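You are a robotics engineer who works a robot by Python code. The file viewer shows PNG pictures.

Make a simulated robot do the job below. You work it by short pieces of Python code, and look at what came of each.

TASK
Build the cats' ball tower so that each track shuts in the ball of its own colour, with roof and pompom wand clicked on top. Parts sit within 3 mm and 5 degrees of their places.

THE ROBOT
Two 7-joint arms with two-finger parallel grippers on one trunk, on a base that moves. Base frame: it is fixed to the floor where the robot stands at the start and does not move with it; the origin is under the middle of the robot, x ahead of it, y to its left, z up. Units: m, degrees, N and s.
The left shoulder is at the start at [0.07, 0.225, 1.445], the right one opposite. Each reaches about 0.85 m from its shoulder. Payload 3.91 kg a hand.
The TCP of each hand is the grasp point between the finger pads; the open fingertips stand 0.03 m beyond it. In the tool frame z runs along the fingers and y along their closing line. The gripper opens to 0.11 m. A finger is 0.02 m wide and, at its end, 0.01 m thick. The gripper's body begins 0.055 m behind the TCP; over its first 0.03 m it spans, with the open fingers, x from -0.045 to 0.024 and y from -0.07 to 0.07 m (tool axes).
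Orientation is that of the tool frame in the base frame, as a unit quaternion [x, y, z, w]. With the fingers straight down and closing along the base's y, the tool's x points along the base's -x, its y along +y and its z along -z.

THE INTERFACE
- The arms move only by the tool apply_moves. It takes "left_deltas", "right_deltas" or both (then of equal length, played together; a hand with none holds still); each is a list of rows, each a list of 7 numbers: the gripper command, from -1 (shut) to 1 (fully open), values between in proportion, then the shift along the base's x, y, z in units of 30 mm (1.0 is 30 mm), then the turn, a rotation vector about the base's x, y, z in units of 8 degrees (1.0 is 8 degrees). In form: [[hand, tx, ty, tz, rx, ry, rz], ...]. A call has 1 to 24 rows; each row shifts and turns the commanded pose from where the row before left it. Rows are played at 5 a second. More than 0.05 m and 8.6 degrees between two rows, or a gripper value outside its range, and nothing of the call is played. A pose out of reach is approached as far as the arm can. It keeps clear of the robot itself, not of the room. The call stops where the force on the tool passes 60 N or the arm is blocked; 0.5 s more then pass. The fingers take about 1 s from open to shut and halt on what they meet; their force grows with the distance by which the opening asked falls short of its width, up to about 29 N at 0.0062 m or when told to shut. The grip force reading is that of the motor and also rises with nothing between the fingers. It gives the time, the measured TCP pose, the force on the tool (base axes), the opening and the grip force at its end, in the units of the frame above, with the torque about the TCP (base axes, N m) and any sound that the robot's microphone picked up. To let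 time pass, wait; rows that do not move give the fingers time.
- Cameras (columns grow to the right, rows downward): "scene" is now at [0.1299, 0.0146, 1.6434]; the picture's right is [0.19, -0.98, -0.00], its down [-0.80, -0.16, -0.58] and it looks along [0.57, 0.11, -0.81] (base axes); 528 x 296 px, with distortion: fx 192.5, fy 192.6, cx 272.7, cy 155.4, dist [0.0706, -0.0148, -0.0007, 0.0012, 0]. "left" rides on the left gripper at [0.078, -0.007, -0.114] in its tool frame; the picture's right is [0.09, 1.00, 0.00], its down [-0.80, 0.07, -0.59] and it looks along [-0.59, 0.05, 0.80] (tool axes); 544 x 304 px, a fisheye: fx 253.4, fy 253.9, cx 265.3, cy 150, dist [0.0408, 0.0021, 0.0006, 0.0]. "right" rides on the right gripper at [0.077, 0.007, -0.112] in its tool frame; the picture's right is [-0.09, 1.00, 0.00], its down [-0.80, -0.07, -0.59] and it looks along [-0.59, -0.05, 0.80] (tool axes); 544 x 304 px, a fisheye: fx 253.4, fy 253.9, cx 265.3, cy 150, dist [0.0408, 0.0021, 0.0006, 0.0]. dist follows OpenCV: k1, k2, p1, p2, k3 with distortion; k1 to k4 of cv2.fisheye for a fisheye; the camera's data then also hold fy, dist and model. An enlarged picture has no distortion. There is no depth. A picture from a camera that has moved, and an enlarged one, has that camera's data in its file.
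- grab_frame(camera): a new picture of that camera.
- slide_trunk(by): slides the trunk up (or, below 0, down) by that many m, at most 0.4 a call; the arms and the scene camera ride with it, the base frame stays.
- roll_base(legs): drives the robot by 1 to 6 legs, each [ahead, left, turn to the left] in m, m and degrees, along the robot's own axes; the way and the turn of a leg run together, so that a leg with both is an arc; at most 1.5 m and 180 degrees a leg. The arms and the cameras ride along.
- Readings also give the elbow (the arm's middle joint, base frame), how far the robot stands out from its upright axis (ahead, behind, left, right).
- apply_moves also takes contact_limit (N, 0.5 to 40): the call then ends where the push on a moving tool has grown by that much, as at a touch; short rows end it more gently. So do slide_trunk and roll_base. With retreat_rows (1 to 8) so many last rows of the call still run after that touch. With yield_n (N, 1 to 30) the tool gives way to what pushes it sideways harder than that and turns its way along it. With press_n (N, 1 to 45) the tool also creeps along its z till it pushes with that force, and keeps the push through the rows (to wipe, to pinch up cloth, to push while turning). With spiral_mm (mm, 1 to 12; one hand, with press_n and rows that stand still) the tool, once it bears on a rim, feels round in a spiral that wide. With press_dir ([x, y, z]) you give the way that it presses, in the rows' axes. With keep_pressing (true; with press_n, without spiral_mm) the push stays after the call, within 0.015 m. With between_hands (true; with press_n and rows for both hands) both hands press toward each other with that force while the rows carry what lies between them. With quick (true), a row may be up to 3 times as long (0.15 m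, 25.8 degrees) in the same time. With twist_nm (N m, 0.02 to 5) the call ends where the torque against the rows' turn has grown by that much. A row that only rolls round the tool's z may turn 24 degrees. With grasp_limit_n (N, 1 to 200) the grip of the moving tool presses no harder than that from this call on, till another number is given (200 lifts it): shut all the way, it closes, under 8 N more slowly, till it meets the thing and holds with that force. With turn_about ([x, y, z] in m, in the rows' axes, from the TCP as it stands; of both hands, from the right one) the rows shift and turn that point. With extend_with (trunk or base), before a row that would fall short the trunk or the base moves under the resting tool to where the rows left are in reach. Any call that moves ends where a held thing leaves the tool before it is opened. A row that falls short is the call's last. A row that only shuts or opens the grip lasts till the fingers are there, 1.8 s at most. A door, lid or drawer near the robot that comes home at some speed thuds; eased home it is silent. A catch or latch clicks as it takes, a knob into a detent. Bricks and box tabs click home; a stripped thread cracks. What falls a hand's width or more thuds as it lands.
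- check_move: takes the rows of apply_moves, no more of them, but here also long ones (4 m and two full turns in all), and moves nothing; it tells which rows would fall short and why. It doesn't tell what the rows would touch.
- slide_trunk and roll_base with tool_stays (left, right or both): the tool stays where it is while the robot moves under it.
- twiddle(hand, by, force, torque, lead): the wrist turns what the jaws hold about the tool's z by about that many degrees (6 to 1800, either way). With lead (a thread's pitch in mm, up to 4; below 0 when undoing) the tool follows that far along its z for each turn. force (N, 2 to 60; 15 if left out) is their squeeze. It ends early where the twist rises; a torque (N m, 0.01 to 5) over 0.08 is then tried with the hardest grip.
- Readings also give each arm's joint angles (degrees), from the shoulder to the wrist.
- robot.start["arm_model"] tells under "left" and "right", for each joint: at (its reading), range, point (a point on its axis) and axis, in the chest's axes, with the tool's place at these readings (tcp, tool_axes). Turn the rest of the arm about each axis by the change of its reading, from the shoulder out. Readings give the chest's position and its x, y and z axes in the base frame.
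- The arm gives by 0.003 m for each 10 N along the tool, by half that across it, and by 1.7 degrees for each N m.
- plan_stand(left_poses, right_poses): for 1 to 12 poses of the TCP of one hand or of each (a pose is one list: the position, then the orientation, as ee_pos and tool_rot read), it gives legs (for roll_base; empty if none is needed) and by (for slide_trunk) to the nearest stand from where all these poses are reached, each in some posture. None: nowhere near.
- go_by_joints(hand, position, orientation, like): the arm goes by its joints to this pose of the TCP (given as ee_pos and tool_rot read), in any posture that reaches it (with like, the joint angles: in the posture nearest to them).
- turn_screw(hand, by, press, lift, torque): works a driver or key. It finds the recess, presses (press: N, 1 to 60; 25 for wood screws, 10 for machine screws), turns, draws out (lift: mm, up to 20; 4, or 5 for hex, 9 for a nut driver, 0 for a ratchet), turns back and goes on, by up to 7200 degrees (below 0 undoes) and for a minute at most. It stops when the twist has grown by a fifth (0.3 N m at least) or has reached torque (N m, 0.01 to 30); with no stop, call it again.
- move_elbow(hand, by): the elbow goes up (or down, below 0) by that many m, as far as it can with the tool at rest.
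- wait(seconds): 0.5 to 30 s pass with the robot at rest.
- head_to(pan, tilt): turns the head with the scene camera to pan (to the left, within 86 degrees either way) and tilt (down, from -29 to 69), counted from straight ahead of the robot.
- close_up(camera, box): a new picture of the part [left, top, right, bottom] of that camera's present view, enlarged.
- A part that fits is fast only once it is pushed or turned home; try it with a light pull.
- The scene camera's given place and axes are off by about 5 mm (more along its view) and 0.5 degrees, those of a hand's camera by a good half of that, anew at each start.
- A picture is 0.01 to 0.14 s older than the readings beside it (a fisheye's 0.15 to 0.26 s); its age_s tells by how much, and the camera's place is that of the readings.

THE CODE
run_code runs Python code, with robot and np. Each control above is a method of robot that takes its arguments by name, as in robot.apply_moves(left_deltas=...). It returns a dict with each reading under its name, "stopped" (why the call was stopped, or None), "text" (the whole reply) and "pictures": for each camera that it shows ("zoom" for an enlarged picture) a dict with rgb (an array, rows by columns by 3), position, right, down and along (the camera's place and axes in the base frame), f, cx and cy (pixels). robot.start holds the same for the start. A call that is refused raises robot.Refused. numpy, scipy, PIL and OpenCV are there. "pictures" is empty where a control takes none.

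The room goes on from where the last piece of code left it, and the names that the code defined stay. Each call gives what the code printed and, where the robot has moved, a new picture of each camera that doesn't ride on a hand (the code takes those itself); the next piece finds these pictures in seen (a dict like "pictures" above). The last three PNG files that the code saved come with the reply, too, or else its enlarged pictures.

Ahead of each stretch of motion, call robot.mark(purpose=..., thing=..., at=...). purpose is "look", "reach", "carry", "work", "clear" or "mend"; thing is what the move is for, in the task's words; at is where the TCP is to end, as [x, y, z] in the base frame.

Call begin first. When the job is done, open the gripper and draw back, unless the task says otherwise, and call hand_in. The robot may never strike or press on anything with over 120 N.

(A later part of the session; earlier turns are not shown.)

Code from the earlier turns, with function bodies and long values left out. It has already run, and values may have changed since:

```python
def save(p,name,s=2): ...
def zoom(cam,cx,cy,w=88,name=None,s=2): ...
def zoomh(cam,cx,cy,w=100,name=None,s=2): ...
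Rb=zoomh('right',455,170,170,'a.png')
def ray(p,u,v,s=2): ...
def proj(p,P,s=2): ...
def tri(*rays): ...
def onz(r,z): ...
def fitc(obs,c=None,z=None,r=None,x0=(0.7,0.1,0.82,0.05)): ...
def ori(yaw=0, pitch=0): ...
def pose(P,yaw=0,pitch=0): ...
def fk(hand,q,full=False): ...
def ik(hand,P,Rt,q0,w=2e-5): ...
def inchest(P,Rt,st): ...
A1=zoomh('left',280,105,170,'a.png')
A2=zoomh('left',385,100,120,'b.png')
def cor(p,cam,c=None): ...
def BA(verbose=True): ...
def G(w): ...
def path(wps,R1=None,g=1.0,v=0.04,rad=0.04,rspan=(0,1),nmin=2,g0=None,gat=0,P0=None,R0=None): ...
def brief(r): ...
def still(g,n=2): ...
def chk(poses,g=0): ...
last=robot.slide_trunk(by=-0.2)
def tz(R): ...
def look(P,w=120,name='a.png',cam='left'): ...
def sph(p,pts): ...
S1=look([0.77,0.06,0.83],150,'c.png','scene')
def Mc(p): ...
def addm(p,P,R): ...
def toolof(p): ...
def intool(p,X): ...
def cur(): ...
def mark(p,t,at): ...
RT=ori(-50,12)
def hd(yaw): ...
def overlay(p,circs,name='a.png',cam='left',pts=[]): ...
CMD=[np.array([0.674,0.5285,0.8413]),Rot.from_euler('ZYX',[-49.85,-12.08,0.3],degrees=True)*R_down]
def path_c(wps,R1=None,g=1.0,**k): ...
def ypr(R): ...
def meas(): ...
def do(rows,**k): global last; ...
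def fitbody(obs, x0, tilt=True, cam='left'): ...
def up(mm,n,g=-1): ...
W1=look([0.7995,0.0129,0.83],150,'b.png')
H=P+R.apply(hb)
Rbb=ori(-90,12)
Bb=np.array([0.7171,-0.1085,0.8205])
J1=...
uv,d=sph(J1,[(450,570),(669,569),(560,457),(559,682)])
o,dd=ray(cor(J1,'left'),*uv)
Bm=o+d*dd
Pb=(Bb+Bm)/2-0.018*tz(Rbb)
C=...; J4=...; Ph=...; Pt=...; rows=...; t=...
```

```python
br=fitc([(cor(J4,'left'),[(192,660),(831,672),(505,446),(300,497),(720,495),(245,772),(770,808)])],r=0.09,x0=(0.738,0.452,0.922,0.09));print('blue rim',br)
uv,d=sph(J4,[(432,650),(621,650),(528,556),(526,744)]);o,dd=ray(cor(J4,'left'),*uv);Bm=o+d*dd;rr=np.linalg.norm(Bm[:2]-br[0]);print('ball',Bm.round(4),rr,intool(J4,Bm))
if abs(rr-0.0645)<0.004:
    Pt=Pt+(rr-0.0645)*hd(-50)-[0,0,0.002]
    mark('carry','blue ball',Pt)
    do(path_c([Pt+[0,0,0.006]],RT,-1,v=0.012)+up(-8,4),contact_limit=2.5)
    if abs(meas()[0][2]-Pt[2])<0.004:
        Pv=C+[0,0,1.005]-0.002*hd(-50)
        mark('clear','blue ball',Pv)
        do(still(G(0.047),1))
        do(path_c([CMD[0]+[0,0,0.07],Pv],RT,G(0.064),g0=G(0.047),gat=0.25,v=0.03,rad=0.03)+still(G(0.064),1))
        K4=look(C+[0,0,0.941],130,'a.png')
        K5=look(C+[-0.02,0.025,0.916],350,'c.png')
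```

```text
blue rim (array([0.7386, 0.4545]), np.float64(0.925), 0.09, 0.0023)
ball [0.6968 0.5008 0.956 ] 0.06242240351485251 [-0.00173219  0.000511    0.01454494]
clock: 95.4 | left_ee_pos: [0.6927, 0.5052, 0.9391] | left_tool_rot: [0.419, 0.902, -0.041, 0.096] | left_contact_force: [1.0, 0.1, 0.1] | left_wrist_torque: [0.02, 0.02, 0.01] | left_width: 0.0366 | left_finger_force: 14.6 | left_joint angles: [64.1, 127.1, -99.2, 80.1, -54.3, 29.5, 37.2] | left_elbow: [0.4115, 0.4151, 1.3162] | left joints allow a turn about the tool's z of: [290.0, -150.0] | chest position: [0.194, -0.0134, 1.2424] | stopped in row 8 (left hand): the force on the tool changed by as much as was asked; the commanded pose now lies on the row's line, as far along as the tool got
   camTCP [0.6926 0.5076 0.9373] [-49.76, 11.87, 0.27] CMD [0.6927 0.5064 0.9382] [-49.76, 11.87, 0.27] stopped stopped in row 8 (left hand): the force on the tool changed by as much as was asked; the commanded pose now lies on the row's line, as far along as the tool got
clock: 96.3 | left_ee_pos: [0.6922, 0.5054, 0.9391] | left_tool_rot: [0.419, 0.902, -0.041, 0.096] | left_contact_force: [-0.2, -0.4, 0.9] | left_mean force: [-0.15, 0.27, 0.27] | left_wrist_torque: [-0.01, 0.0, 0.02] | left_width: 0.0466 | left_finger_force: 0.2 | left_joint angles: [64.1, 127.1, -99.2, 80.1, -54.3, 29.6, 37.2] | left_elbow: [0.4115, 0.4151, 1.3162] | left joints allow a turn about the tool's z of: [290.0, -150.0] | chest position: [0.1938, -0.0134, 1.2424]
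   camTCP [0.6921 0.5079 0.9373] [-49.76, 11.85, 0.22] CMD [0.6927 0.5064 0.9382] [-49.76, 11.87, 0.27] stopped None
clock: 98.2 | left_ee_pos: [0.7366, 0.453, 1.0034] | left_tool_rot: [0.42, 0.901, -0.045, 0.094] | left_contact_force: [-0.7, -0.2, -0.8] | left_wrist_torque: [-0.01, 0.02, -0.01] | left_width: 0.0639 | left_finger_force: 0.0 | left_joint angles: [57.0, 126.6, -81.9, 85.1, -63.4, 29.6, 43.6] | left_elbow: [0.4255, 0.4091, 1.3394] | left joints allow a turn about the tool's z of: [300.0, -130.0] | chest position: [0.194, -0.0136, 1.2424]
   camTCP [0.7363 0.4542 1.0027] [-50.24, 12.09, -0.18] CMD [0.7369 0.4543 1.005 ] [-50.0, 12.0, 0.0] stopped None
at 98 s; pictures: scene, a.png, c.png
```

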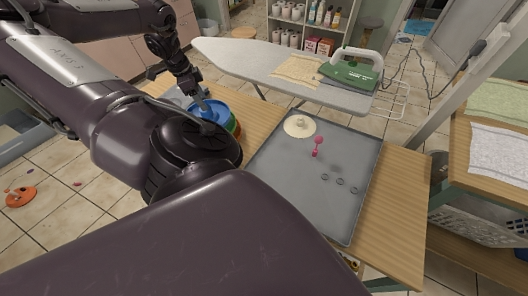

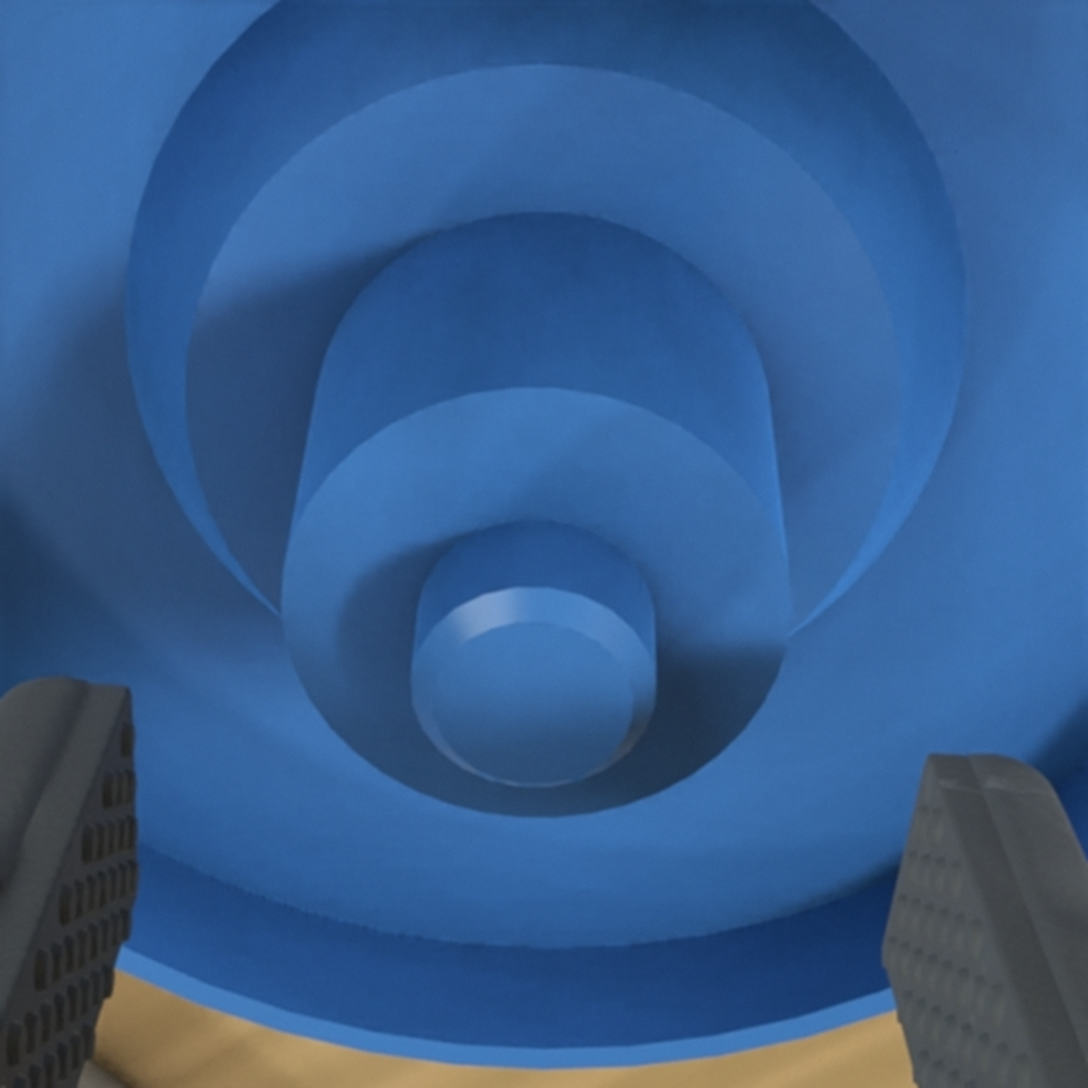

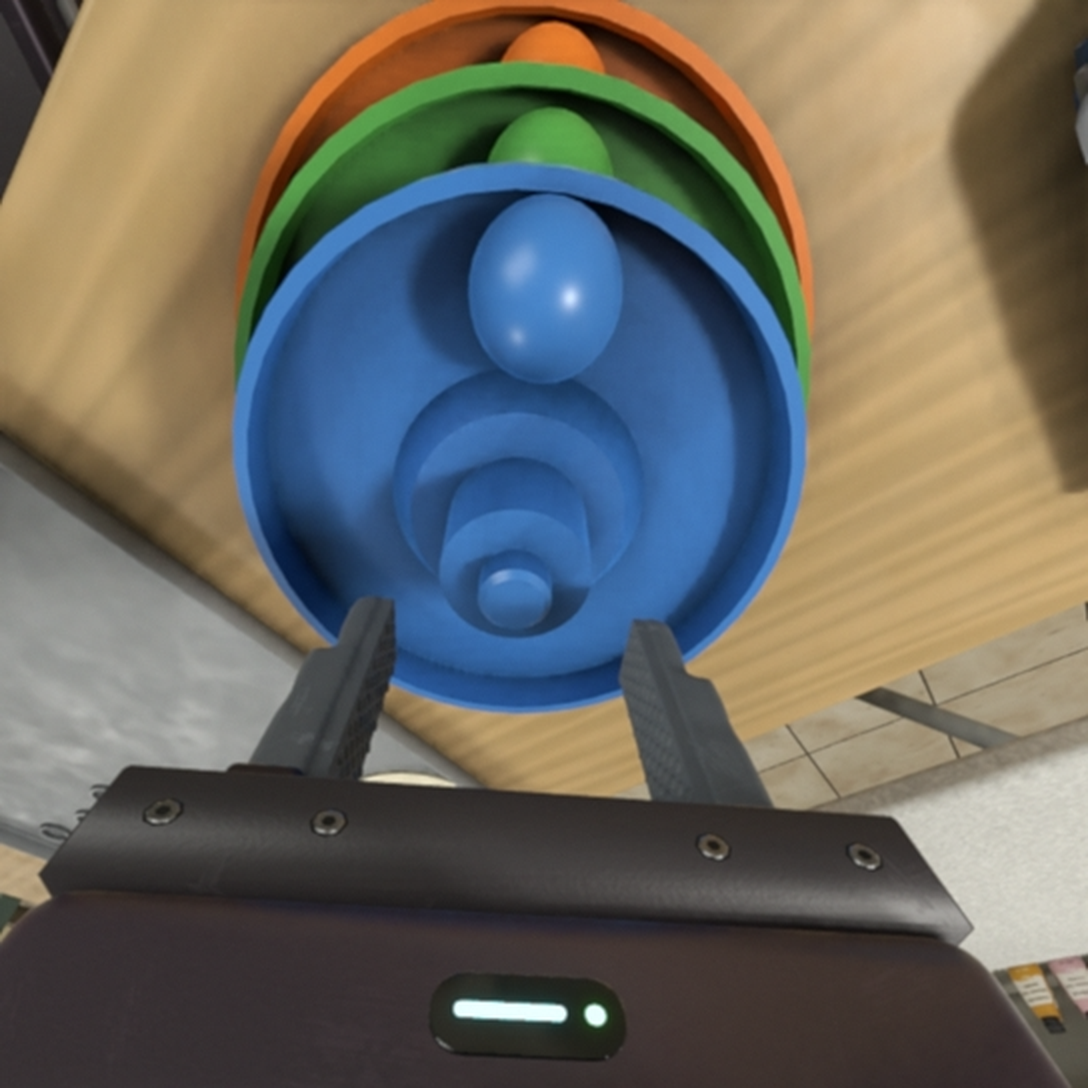

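```python
oB3=[(K5,-0.028,0.09,[(232,438),(807,440),(525,163)]),(K4,-0.028,0.09,[(555,1069),(200,1008),(850,1023)]),(K4,0.0125,None,[(433,703),(634,703),(535,621),(533,785)]),(K4,0,0.023,[(282,605),(791,605),(540,387),(370,436),(700,436),(350,745),(720,754),(537,818)]),(K4,-0.03,0.023,[(545,211),(370,281),(720,282)]),(K4,-0.03,None,[(186,395),(905,400),(545,64)])]
for t in (True,False): BHf=fitbody(oB3,[0.738,0.453,0.95],t)[0]
Pg=np.array([0.932,0.1195,0.852])-0.0045*hd(-50)
chk([(Pg+[0,0,0.12],RT),(Pg,RT),(Pg+[0,0,0.1],RT),([0.8,0.35,1.04],RT),([0.738,0.455,1.04],RT),([0.738,0.455,0.99],RT)])
mark('reach','roof',Pg)
rows=path_c([[0.85,0.27,1.0],Pg+[0,0,0.085],Pg+[0,0,0.045]],RT,G(0.064),v=0.042)+still(G(0.064),1)
t=robot.check_move(left_deltas=rows)['text'];print(len(rows),t)
if 'every row' in t:
    do(rows)
    M1=look([0.932,0.1195,0.835],130,'a.png')
    M2=look(np.array([0.932,0.1195,0.81])-0.01*hd(-50),280,'b.png')
```

```text
h -0.028 r 0.0894 [-0.4 -0.4 -0.9]
    h -0.028 r 0.0901 [-0.   0.4 -0.1]
    h 0.0125 r 0.0086 [ 0.1 -0.2  0.   0. ]
    h 0 r 0.0227 [-0.2 -0.4 -0.5 -0.3 -0.4 -0.2 -0.1 -0. ]
    h -0.03 r 0.0234 [0.4 0.2 0.6]
    h -0.03 r 0.0357 [-0.4  0.1  0.4]
  pos [0.7378 0.4528 0.9504] tilt [-0.05  0.69] in tool [0.009  0.0005 0.0516] [-0.2    0.004 -0.98 ]
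    h -0.028 r 0.0887 [-0.8 -1.4 -1.6]
    h -0.028 r 0.0905 [ 0.4  1.1 -0.1]
    h 0.0125 r 0.0086 [-0.1  0.   0.5 -0.4]
    h 0 r 0.0226 [-0.4 -0.5 -0.4 -0.3 -0.2 -0.5 -0.4 -0.3]
    h -0.03 r 0.0232 [0.1 0.  0.3]
    h -0.03 r 0.0354 [-0.3 -0.1  0.3]
  pos [0.7373 0.4532 0.9515] tilt [0. 0.] in tool [0.0093 0.0003 0.0504] [-0.209 -0.003 -0.978]
every row is in reach
14 every row is in reach
clock: 101.3 | left_ee_pos: [0.9307, 0.1243, 0.8992] | left_tool_rot: [0.422, 0.901, -0.046, 0.094] | left_contact_force: [0.3, -0.5, -0.9] | left_wrist_torque: [0.03, 0.03, 0.02] | left_width: 0.0639 | left_finger_force: 0.0 | left_joint angles: [56.6, 69.8, -58.0, 62.1, -73.9, -4.6, 64.1] | left_elbow: [0.631, 0.2845, 1.186] | left joints allow a turn about the tool's z of: [240.0, -110.0] | chest position: [0.1954, -0.0141, 1.2451]
   camTCP [0.9323 0.1247 0.8977] [-50.18, 12.0, -0.15] CMD [0.9291 0.1229 0.897 ] [-50.0, 12.0, 0.0] stopped None
at 101 s; pictures: scene, a.png, b.png
```

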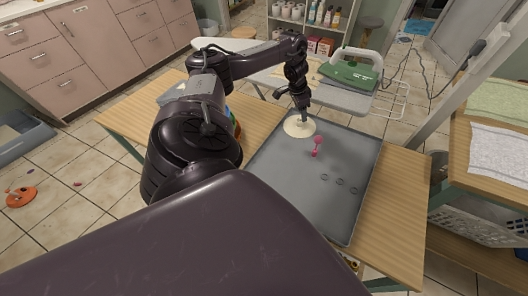

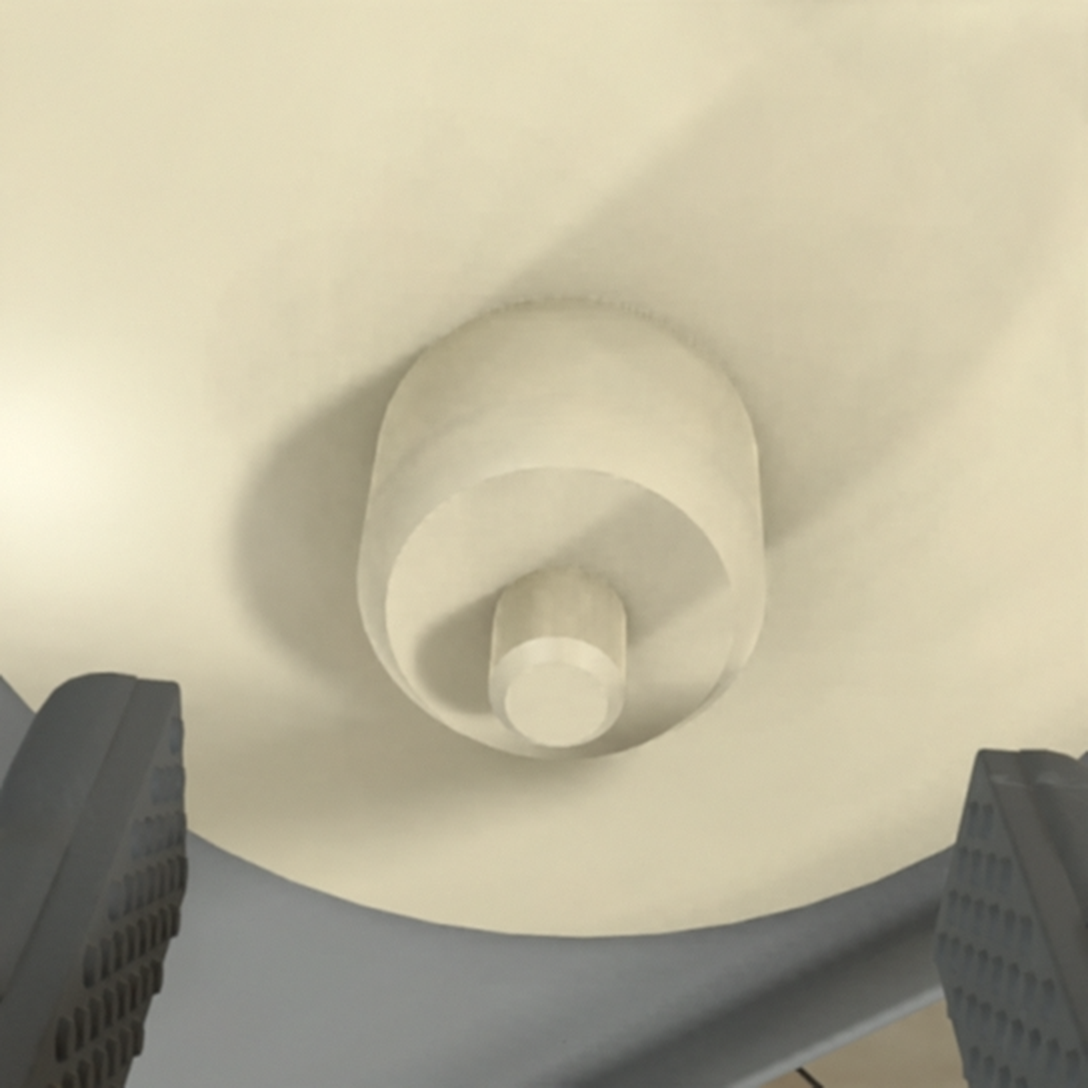

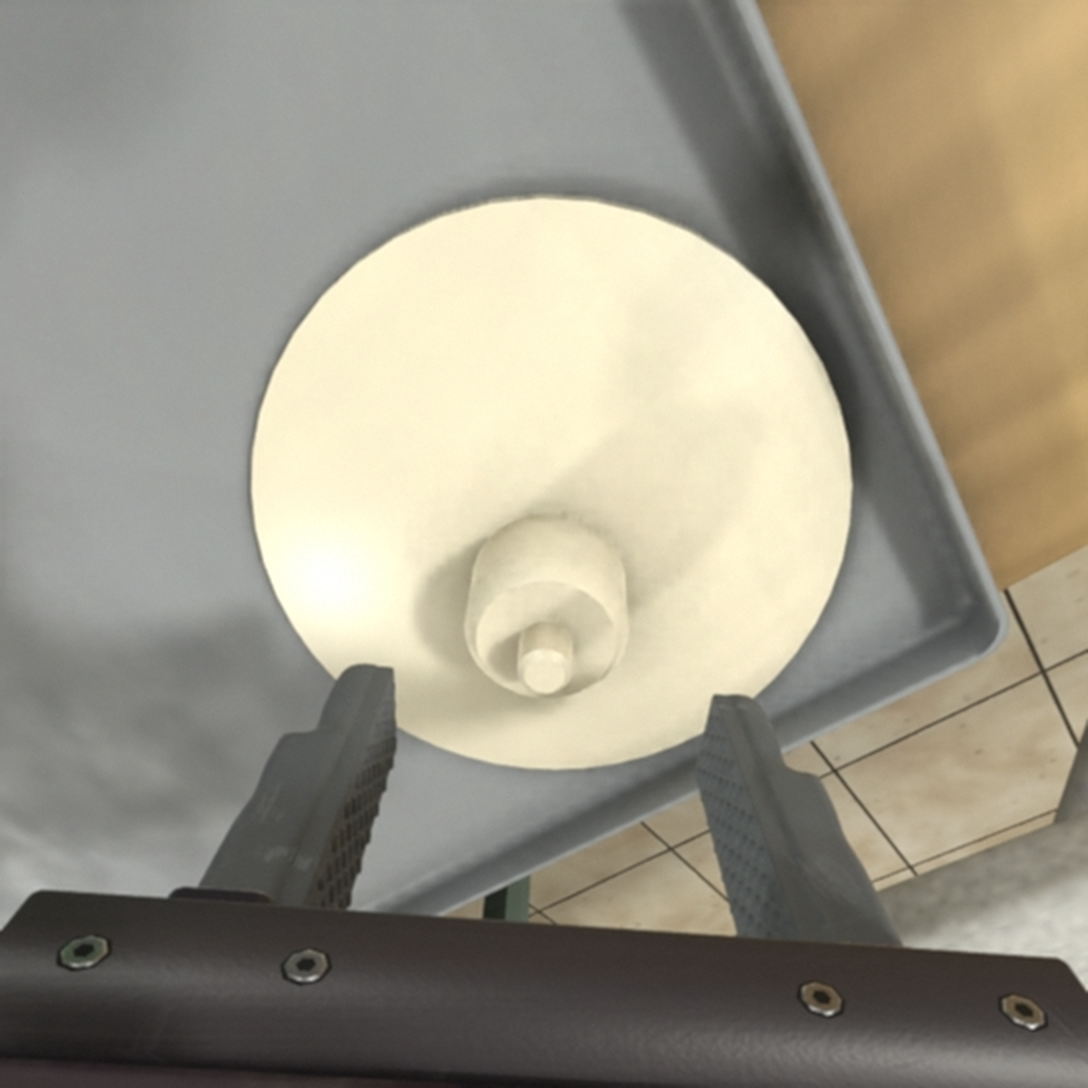

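```python
cM1,cM2,cA2=cor(M1,'left'),cor(M2,'left'),cor(A2,'left')
rim=fitc([(cM2,[(251,480),(852,480),(550,196),(555,770),(340,277),(760,278),(310,650),(800,648)]),(cM1,[(580,938),(300,884),(850,891)])],r=0.075,x0=(0.932,0.12,0.805,0.075));print('rim',rim)
c=rim[0]
print('top',fitc([(cM1,[(386,612),(734,612),(555,467),(565,759),(450,499),(670,501)])],c=c,x0=(0,0,0.84,0.017)))
print('foot',fitc([(cM1,[(565,298),(430,346),(720,365)])],c=c,r=0.02,x0=(0,0,0.82,0.02)))
print('peg',fitc([(cM1,[(504,704),(608,704),(556,661),(556,747)])],c=c,x0=(0,0,0.85,0.005)))
print('pegch',fitc([(cM1,[(488,690),(626,690),(556,637)])],c=c,x0=(0,0,0.85,0.005)))
print('peg tri',tri(ray(cM1,556,704),ray(cA2,732,816),ray(cor(S1,'scene'),525,59)))
```

```text
rim (array([0.9339, 0.1196]), np.float64(0.8066), 0.075, 0.0003)
top (array([0.9339, 0.1196]), np.float64(0.8425), np.float64(0.0159), 0.0001)
foot (array([0.9339, 0.1196]), np.float64(0.8211), 0.02, 0.0002)
peg (array([0.9339, 0.1196]), np.float64(0.8546), np.float64(0.0046), 0.0001)
pegch (array([0.9339, 0.1196]), np.float64(0.8531), np.float64(0.0061), 0.0001)
peg tri (array([0.9337, 0.1192, 0.8509]), array([0.0021, 0.0009, 0.0018]))
at 101 s; pictures: none, as the robot has not moved
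```

```python
BH=np.array([0.7378,0.4526,0.9503])
P,R=cur()
Pg=np.r_[c,0.8528]-0.0045*hd(-50);dl=Pg-P;print(dl)
mark('reach','roof',Pg)
do(path_c([CMD[0]+dl],RT,G(0.056),v=0.016))
if abs(last['left_contact_force'][2])<4:
    do(still(-1,1),grasp_limit_n=200)
M3=look([0.934,0.1196,0.835],150,'a.png')
M4=look(np.array([0.934,0.1196,0.81])-0.01*hd(-50),330,'b.png')
```

```text
[-0.00127292 -0.00162832 -0.04489378]
clock: 102.7 | left_ee_pos: [0.9267, 0.1196, 0.8525] | left_tool_rot: [0.421, 0.901, -0.042, 0.096] | left_contact_force: [-1.2, 0.4, -0.7] | left_wrist_torque: [0.02, -0.02, 0.0] | left_width: 0.0554 | left_finger_force: 0.0 | left_joint angles: [51.7, 67.6, -59.0, 60.5, -67.5, -4.3, 63.4] | left_elbow: [0.6316, 0.2754, 1.1706] | left joints allow a turn about the tool's z of: [250.0, -120.0] | chest position: [0.1954, -0.0141, 1.2451]
   camTCP [0.9273 0.121  0.8515] [-50.23, 12.07, 0.12] CMD [0.9278 0.1213 0.8521] [-50.0, 12.0, 0.0] stopped None
clock: 103.7 | left_ee_pos: [0.9268, 0.1216, 0.8534] | left_tool_rot: [0.422, 0.9, -0.043, 0.096] | left_contact_force: [1.4, 0.1, 1.4] | left_mean force: [0.24, -0.06, 0.59] | left_wrist_torque: [0.15, -0.01, -0.05] | left_width: 0.0369 | left_finger_force: 28.6 | left_joint angles: [51.5, 67.9, -58.9, 60.8, -67.5, -4.0, 63.5] | left_elbow: [0.6301, 0.279, 1.1717] | left joints allow a turn about the tool's z of: [250.0, -120.0] | chest position: [0.1953, -0.0142, 1.2451]
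   camTCP [0.9269 0.1214 0.853 ] [-50.23, 12.31, 0.0] CMD [0.9278 0.1213 0.8521] [-50.0, 12.0, 0.0] stopped None
at 104 s; pictures: scene, a.png, b.png
```

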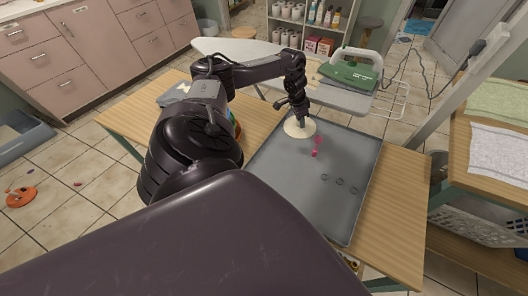

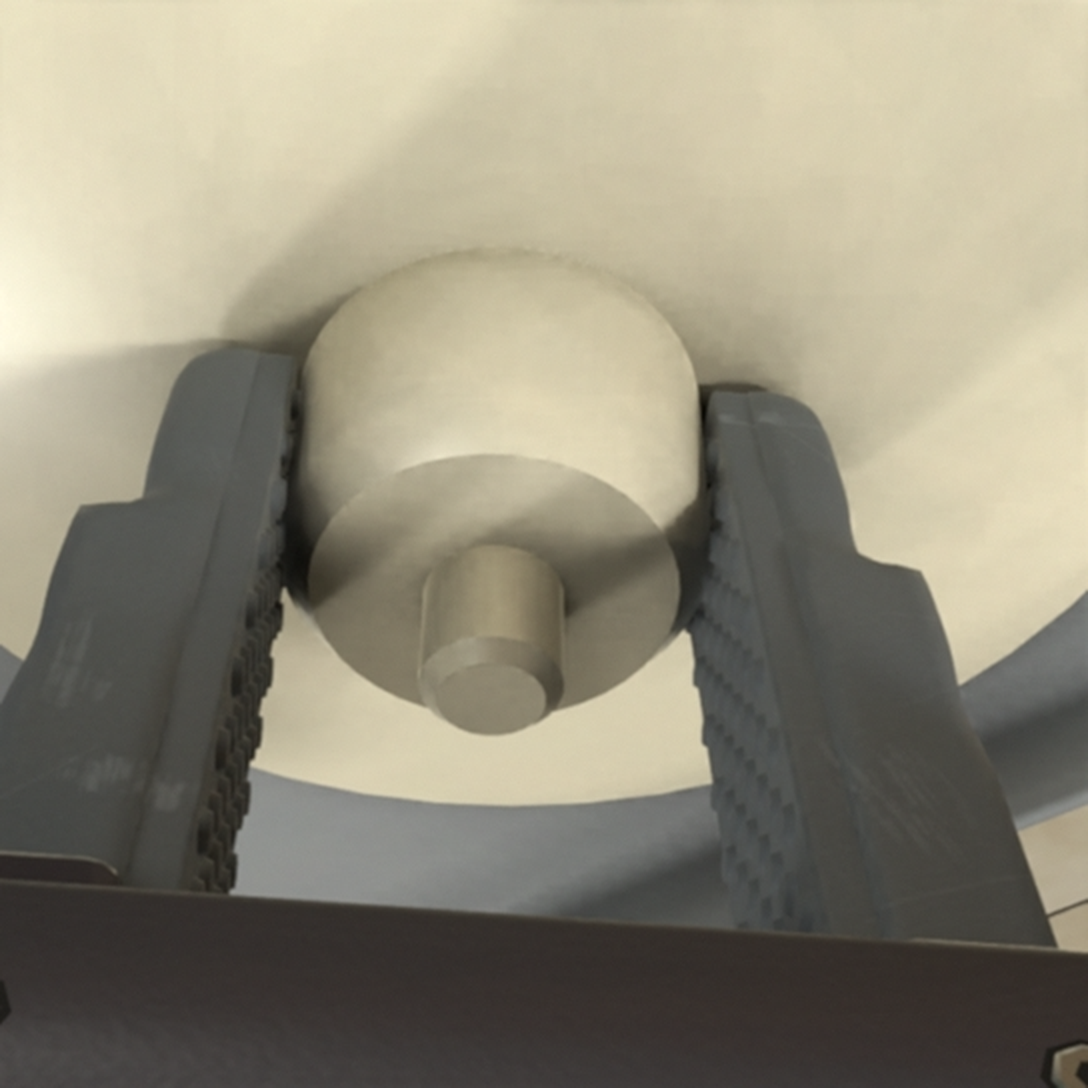

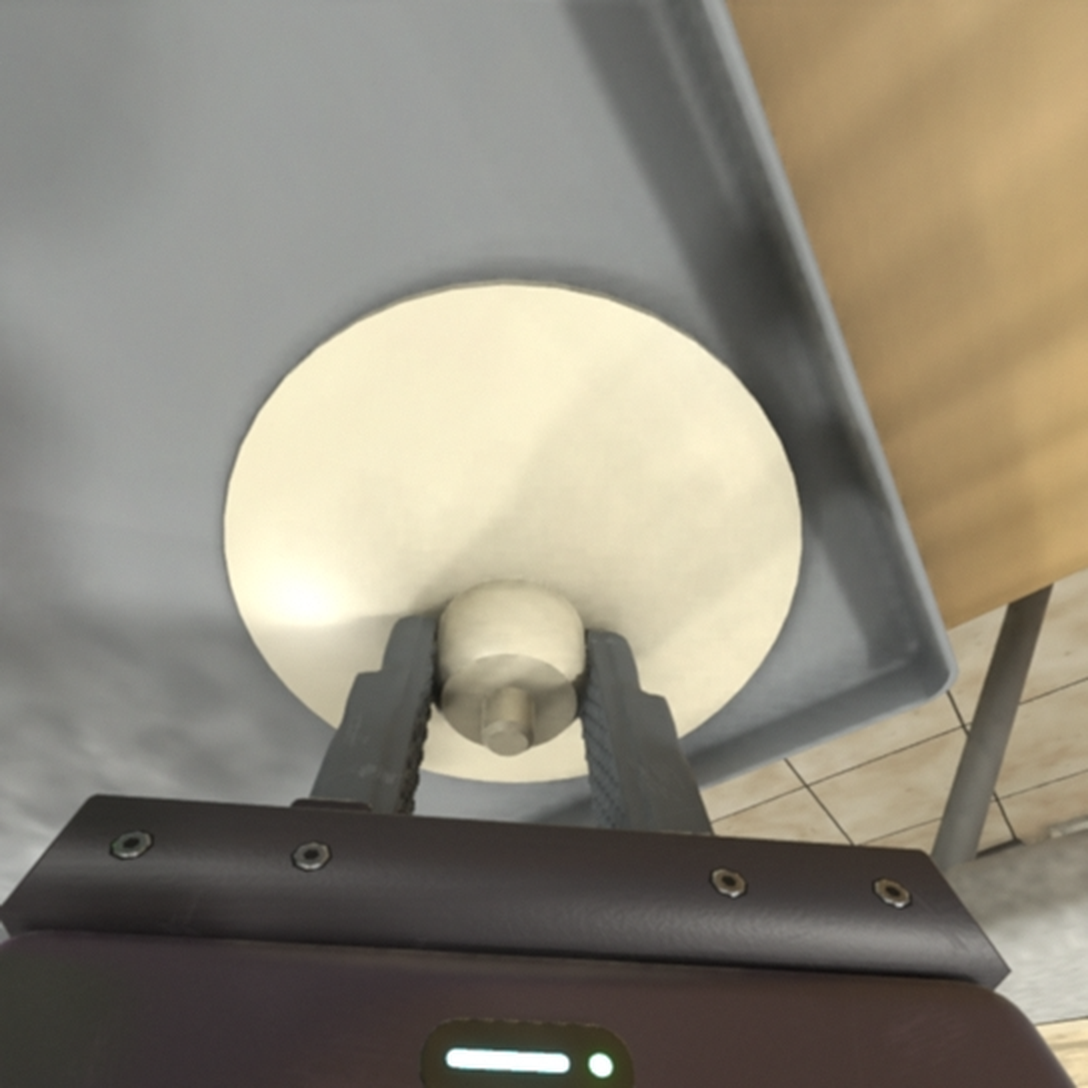

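```python
oR=[(M4,-0.036,0.075,[(224,528),(802,528),(510,285),(320,343),(700,342),(290,692),(740,692)]),(M3,-0.036,0.075,[(520,806),(300,783),(690,790)]),(M3,0,0.0159,[(308,588),(680,590),(492,454),(380,480),(610,485),(370,688),(620,686)]),(M3,0.012,0.0046,[(435,700),(547,700),(491,664),(491,735)])]
_,_,hr,ar=fitbody(oR,[0.932,0.118,0.842])
Pt=BH+[0,0,0.039]-RT.apply(hr);print('seat',Pt)
mark('carry','roof',Pt)
rows=path_c([CMD[0]+[0,0,0.1],[0.84,0.28,1.045],Pt+[0,0,0.05],Pt+[0,0,0.026]],RT,-1,v=0.04,rad=0.05)+still(-1,1)
t=robot.check_move(left_deltas=rows[:24])['text'];print(len(rows),t)
if 'every row' in t:
    do(rows)
    P,R=cur();H=P+R.apply(hr)
    N1=look(H-[0,0,0.005],150,'a.png')
    N2=look(H-[0,0,0.04]-0.04*hd(-50),380,'b.png')
    N3=look(BH+[0,0,0.0],100,'c.png','scene')
```

```text
h -0.036 r 0.075 [-0.4 -0.2 -0.4  0.1  0.1  0.1  0.4]
    h -0.036 r 0.075 [-0.2  0.1  0.1]
    h 0 r 0.016 [-0.   0.1  0.1  0.   0.   0.5  0.1]
    h 0.012 r 0.0044 [-0.1 -0.  -0.1 -0.4]
  pos [0.9298 0.1183 0.8427] tilt [-0.01  0.6 ] in tool [-0.002   0.0002  0.011 ] [-0.205  0.007 -0.979]
seat [0.7349457  0.45570847 0.99961405]
16 every row is in reach
clock: 107.4 | left_ee_pos: [0.7357, 0.4569, 1.0263] | left_tool_rot: [0.422, 0.9, -0.044, 0.095] | left_contact_force: [-0.4, 0.7, -0.3] | left_wrist_torque: [0.04, -0.02, 0.0] | left_width: 0.0369 | left_finger_force: 28.7 | left_joint angles: [48.3, 129.1, -78.2, 85.9, -59.1, 35.0, 46.2] | left_elbow: [0.4264, 0.3962, 1.3617] | left joints allow a turn about the tool's z of: [300.0, -130.0] | chest position: [0.195, -0.0129, 1.2435]
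   camTCP [0.7369 0.4572 1.0259] [-50.23, 11.99, -0.07] CMD [0.7349 0.4557 1.0256] [-50.0, 12.0, 0.0] stopped None
at 107 s; pictures: scene, a.png, b.png, c.png
```

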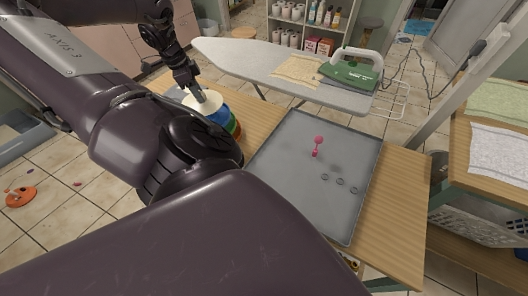

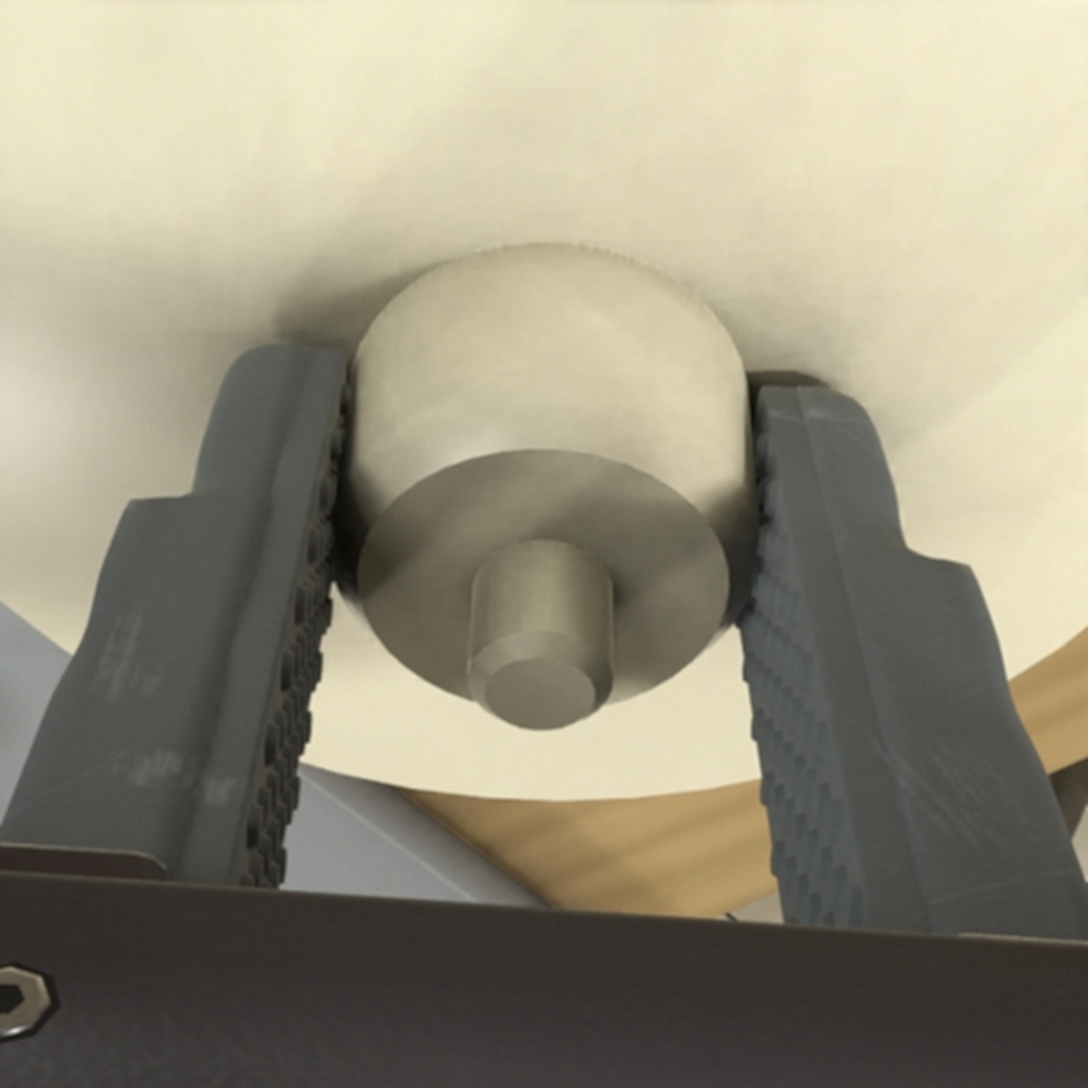

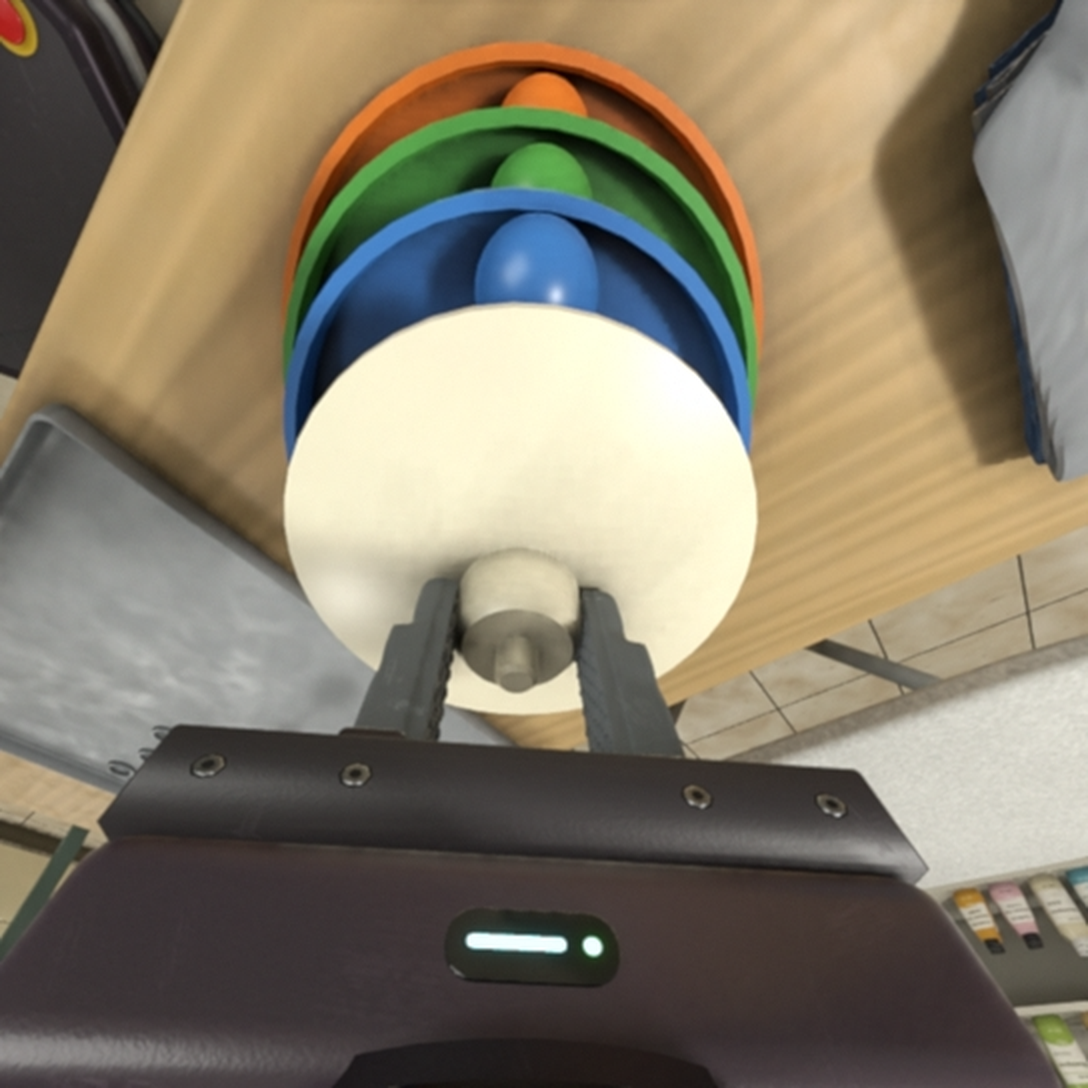

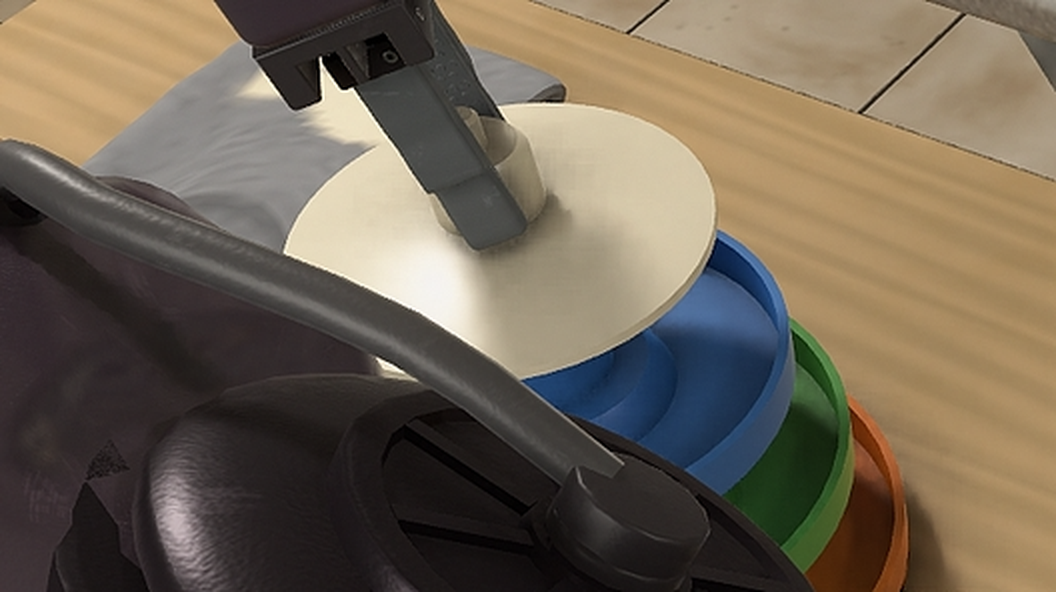

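```python
br=fitc([(cor(N2,'left'),[(525,187),(284,420),(752,420),(380,232),(660,235),(320,296),(720,301)])],z=0.9223,r=0.0895,x0=(0.738,0.452,0.922,0.09))
sk=H-0.039*R.apply(ar)
print('blue rim',br,'socket',sk.round(4))
e=(br[0]+BH[:2])/2-sk[:2];print('err',e.round(4))
if np.linalg.norm(e)<0.004:
    mark('carry','roof',Pt)
    rows=[[-1,0.35*e[0]/0.03,0.35*e[1]/0.03,-0.004/0.03,0,0,0]]*2+up(-20,10)
    do(rows,contact_limit=4)
    P,R=cur();H=P+R.apply(hr);print(H)
    N4=look(H-[0,0,0.04]-0.04*hd(-50),380,'b.png')
```

```text
blue rim (array([0.7381, 0.4525]), 0.9223, 0.0895, 0.0008) socket [0.7396 0.4539 0.9766]
err [-0.0017 -0.0013]
clock: 110.3 | left_ee_pos: [0.7355, 0.4538, 1.0015] | left_tool_rot: [0.422, 0.9, -0.043, 0.096] | left_contact_force: [2.7, -1.3, -1.1] | left_wrist_torque: [0.03, -0.12, 0.01] | left_width: 0.0369 | left_finger_force: 29.2 | left_joint angles: [50.6, 128.1, -82.2, 87.0, -56.1, 32.7, 47.2] | left_elbow: [0.4292, 0.4018, 1.353] | left joints allow a turn about the tool's z of: [300.0, -130.0] | chest position: [0.1945, -0.0123, 1.243] | heard: snap | stopped in row 12 (left hand): the force on the tool changed by as much as was asked; the commanded pose now lies on the row's line, as far along as the tool got
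   camTCP [0.7348 0.4552 1.0007] [-50.24, 12.17, 0.16] CMD [0.7351 0.4545 1.0011] [-50.24, 12.17, 0.16] stopped stopped in row 12 (left hand): the force on the tool changed by as much as was asked; the commanded pose now lies on the row's line, as far along as the tool got
[0.73763553 0.45207508 0.99041587]
at 110 s; pictures: scene, b.png
```

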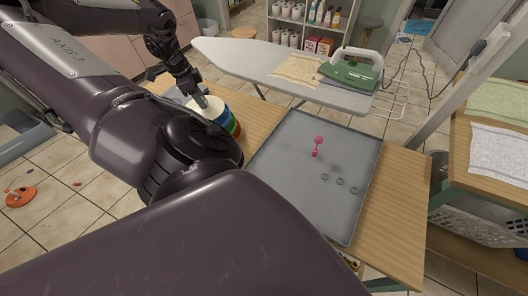

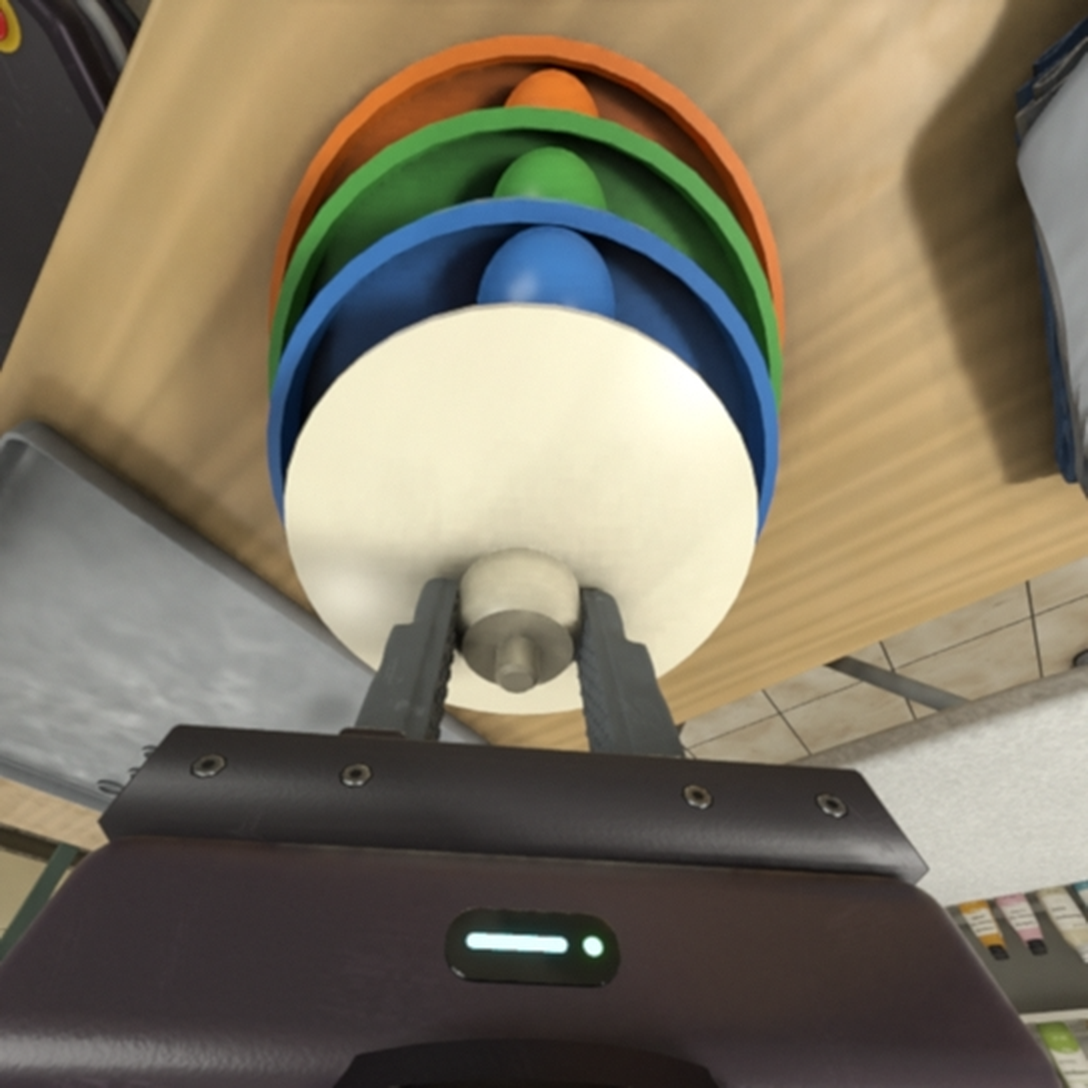

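```python
mark('work','roof',Pt)
do(up(-8,5),contact_limit=20)
mark('work','roof',Pt+[0,0,0.002])
dz=(1.0035-CMD[0][2])*1000
do(up(dz-3,2)+up(3,3)+still(-1,3))
N5=look(H-[0,0,0.04]-0.04*hd(-50),380,'b.png')
```

```text
clock: 111.5 | left_ee_pos: [0.7353, 0.4538, 1.0015] | left_tool_rot: [0.422, 0.9, -0.043, 0.096] | left_contact_force: [4.0, 0.1, 15.8] | left_wrist_torque: [0.04, 0.15, -0.03] | left_width: 0.0369 | left_finger_force: 28.7 | left_joint angles: [50.6, 127.6, -82.5, 86.3, -55.9, 32.9, 47.1] | left_elbow: [0.4306, 0.4006, 1.3516] | left joints allow a turn about the tool's z of: [300.0, -140.0] | chest position: [0.1927, -0.0149, 1.2443]
   camTCP [0.7346 0.4552 1.0007] [-50.25, 12.23, 0.22] CMD [0.7351 0.4545 0.9931] [-50.24, 12.17, 0.16] stopped None
clock: 113.2 | left_ee_pos: [0.7352, 0.4539, 1.0016] | left_tool_rot: [0.423, 0.9, -0.044, 0.096] | left_contact_force: [0.6, -1.5, -5.0] | left_mean force: [1.19, -0.97, -5.51] | left_wrist_torque: [0.01, -0.12, -0.04] | left_width: 0.0369 | left_finger_force: 29.2 | left_joint angles: [50.6, 128.2, -82.2, 87.1, -56.1, 32.8, 47.2] | left_elbow: [0.4255, 0.4017, 1.3537] | left joints allow a turn about the tool's z of: [300.0, -130.0] | chest position: [0.1961, -0.0126, 1.2435]
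   camTCP [0.7345 0.4553 1.0007] [-50.34, 12.18, 0.12] CMD [0.7351 0.4545 1.0035] [-50.24, 12.17, 0.16] stopped None
at 113 s; pictures: scene, b.png
```

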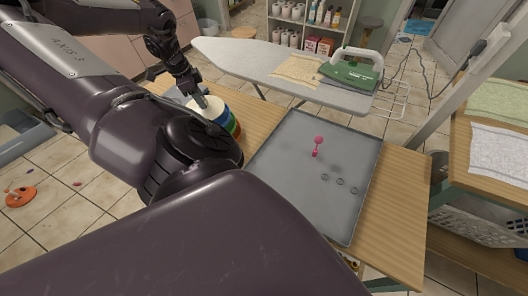

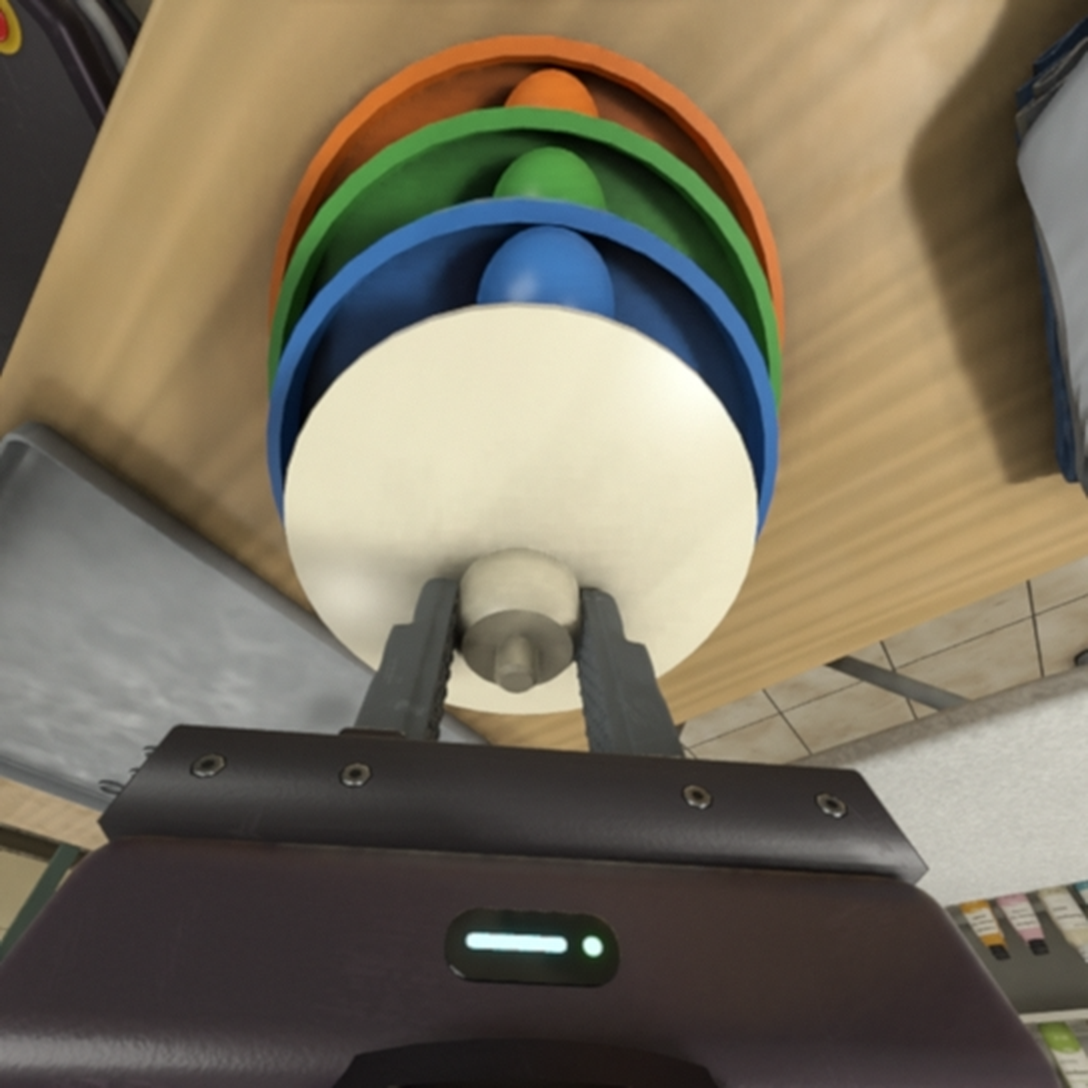

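```python
mark('clear','roof',CMD[0]+[0,0,0.05])
do(up(-2.5,1)+still(G(0.052),1))
O1=look(H-[0,0,0.005],150,'a.png')
O2=look(H-[0,0,0.036],330,'b.png')
O3=look(H,60,'c.png','scene')
cW=cor(W1,'left')
print('neck',tri(ray(cW,470,484),ray(cor(A1,'left'),888,512),ray(cor(S1,'scene'),628,278),ray(cor(Rb,'right'),494,546)))
print('shoulder',fitc([(cW,[(347,500),(552,420),(490,353),(410,563),(400,396)]),(cor(A1,'left'),[(846,497),(921,497),(880,464)])],x0=(0.8,0.013,0.833,0.01)))
RW=ori(-50,47)
Wg=np.array([0.7995,0.0129,0.8225]);Pw=Wg-0.019*tz(RW);Pwh=Pw-0.055*tz(RW);print(Pw,Pwh)
Pws=Pw+[0.7378-0.7995,0.452-0.0129,0.187]
chk([(CMD[0]+[0,0,0.055],RT),([0.74,0.22,1.03],ori(-50,35)),(Pwh,RW),(Pw,RW),(Pw+[0,0,0.1],RW),([0.74,0.28,1.06],RW),(Pws+[0,0,0.04],RW),(Pws,RW),(Pws-0.1*tz(RW),RW)])
```

```text
clock: 114.3 | left_ee_pos: [0.7337, 0.457, 1.0012] | left_tool_rot: [0.423, 0.9, -0.043, 0.095] | left_contact_force: [-0.2, -0.6, 0.6] | left_wrist_torque: [0.0, 0.01, 0.02] | left_width: 0.0517 | left_finger_force: 0.1 | left_joint angles: [50.4, 128.0, -82.3, 86.6, -56.1, 33.1, 46.9] | left_elbow: [0.4312, 0.4015, 1.3546] | left joints allow a turn about the tool's z of: [300.0, -130.0] | chest position: [0.1948, -0.0123, 1.2427]
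   camTCP [0.7349 0.4581 1.0006] [-50.38, 12.1, 0.05] CMD [0.7351 0.4545 1.001 ] [-50.24, 12.17, 0.16] stopped None
neck (array([0.7992, 0.0129, 0.8383]), array([0.0008, 0.0011, 0.0007, 0.0003]))
shoulder (array([0.7977, 0.0136]), np.float64(0.834), np.float64(0.0099), 0.0007)
[0.790568   0.02354474 0.83545797] [0.76471222 0.05435846 0.87296788]
every row is in reach
at 114 s; pictures: scene, a.png, b.png, c.png
```

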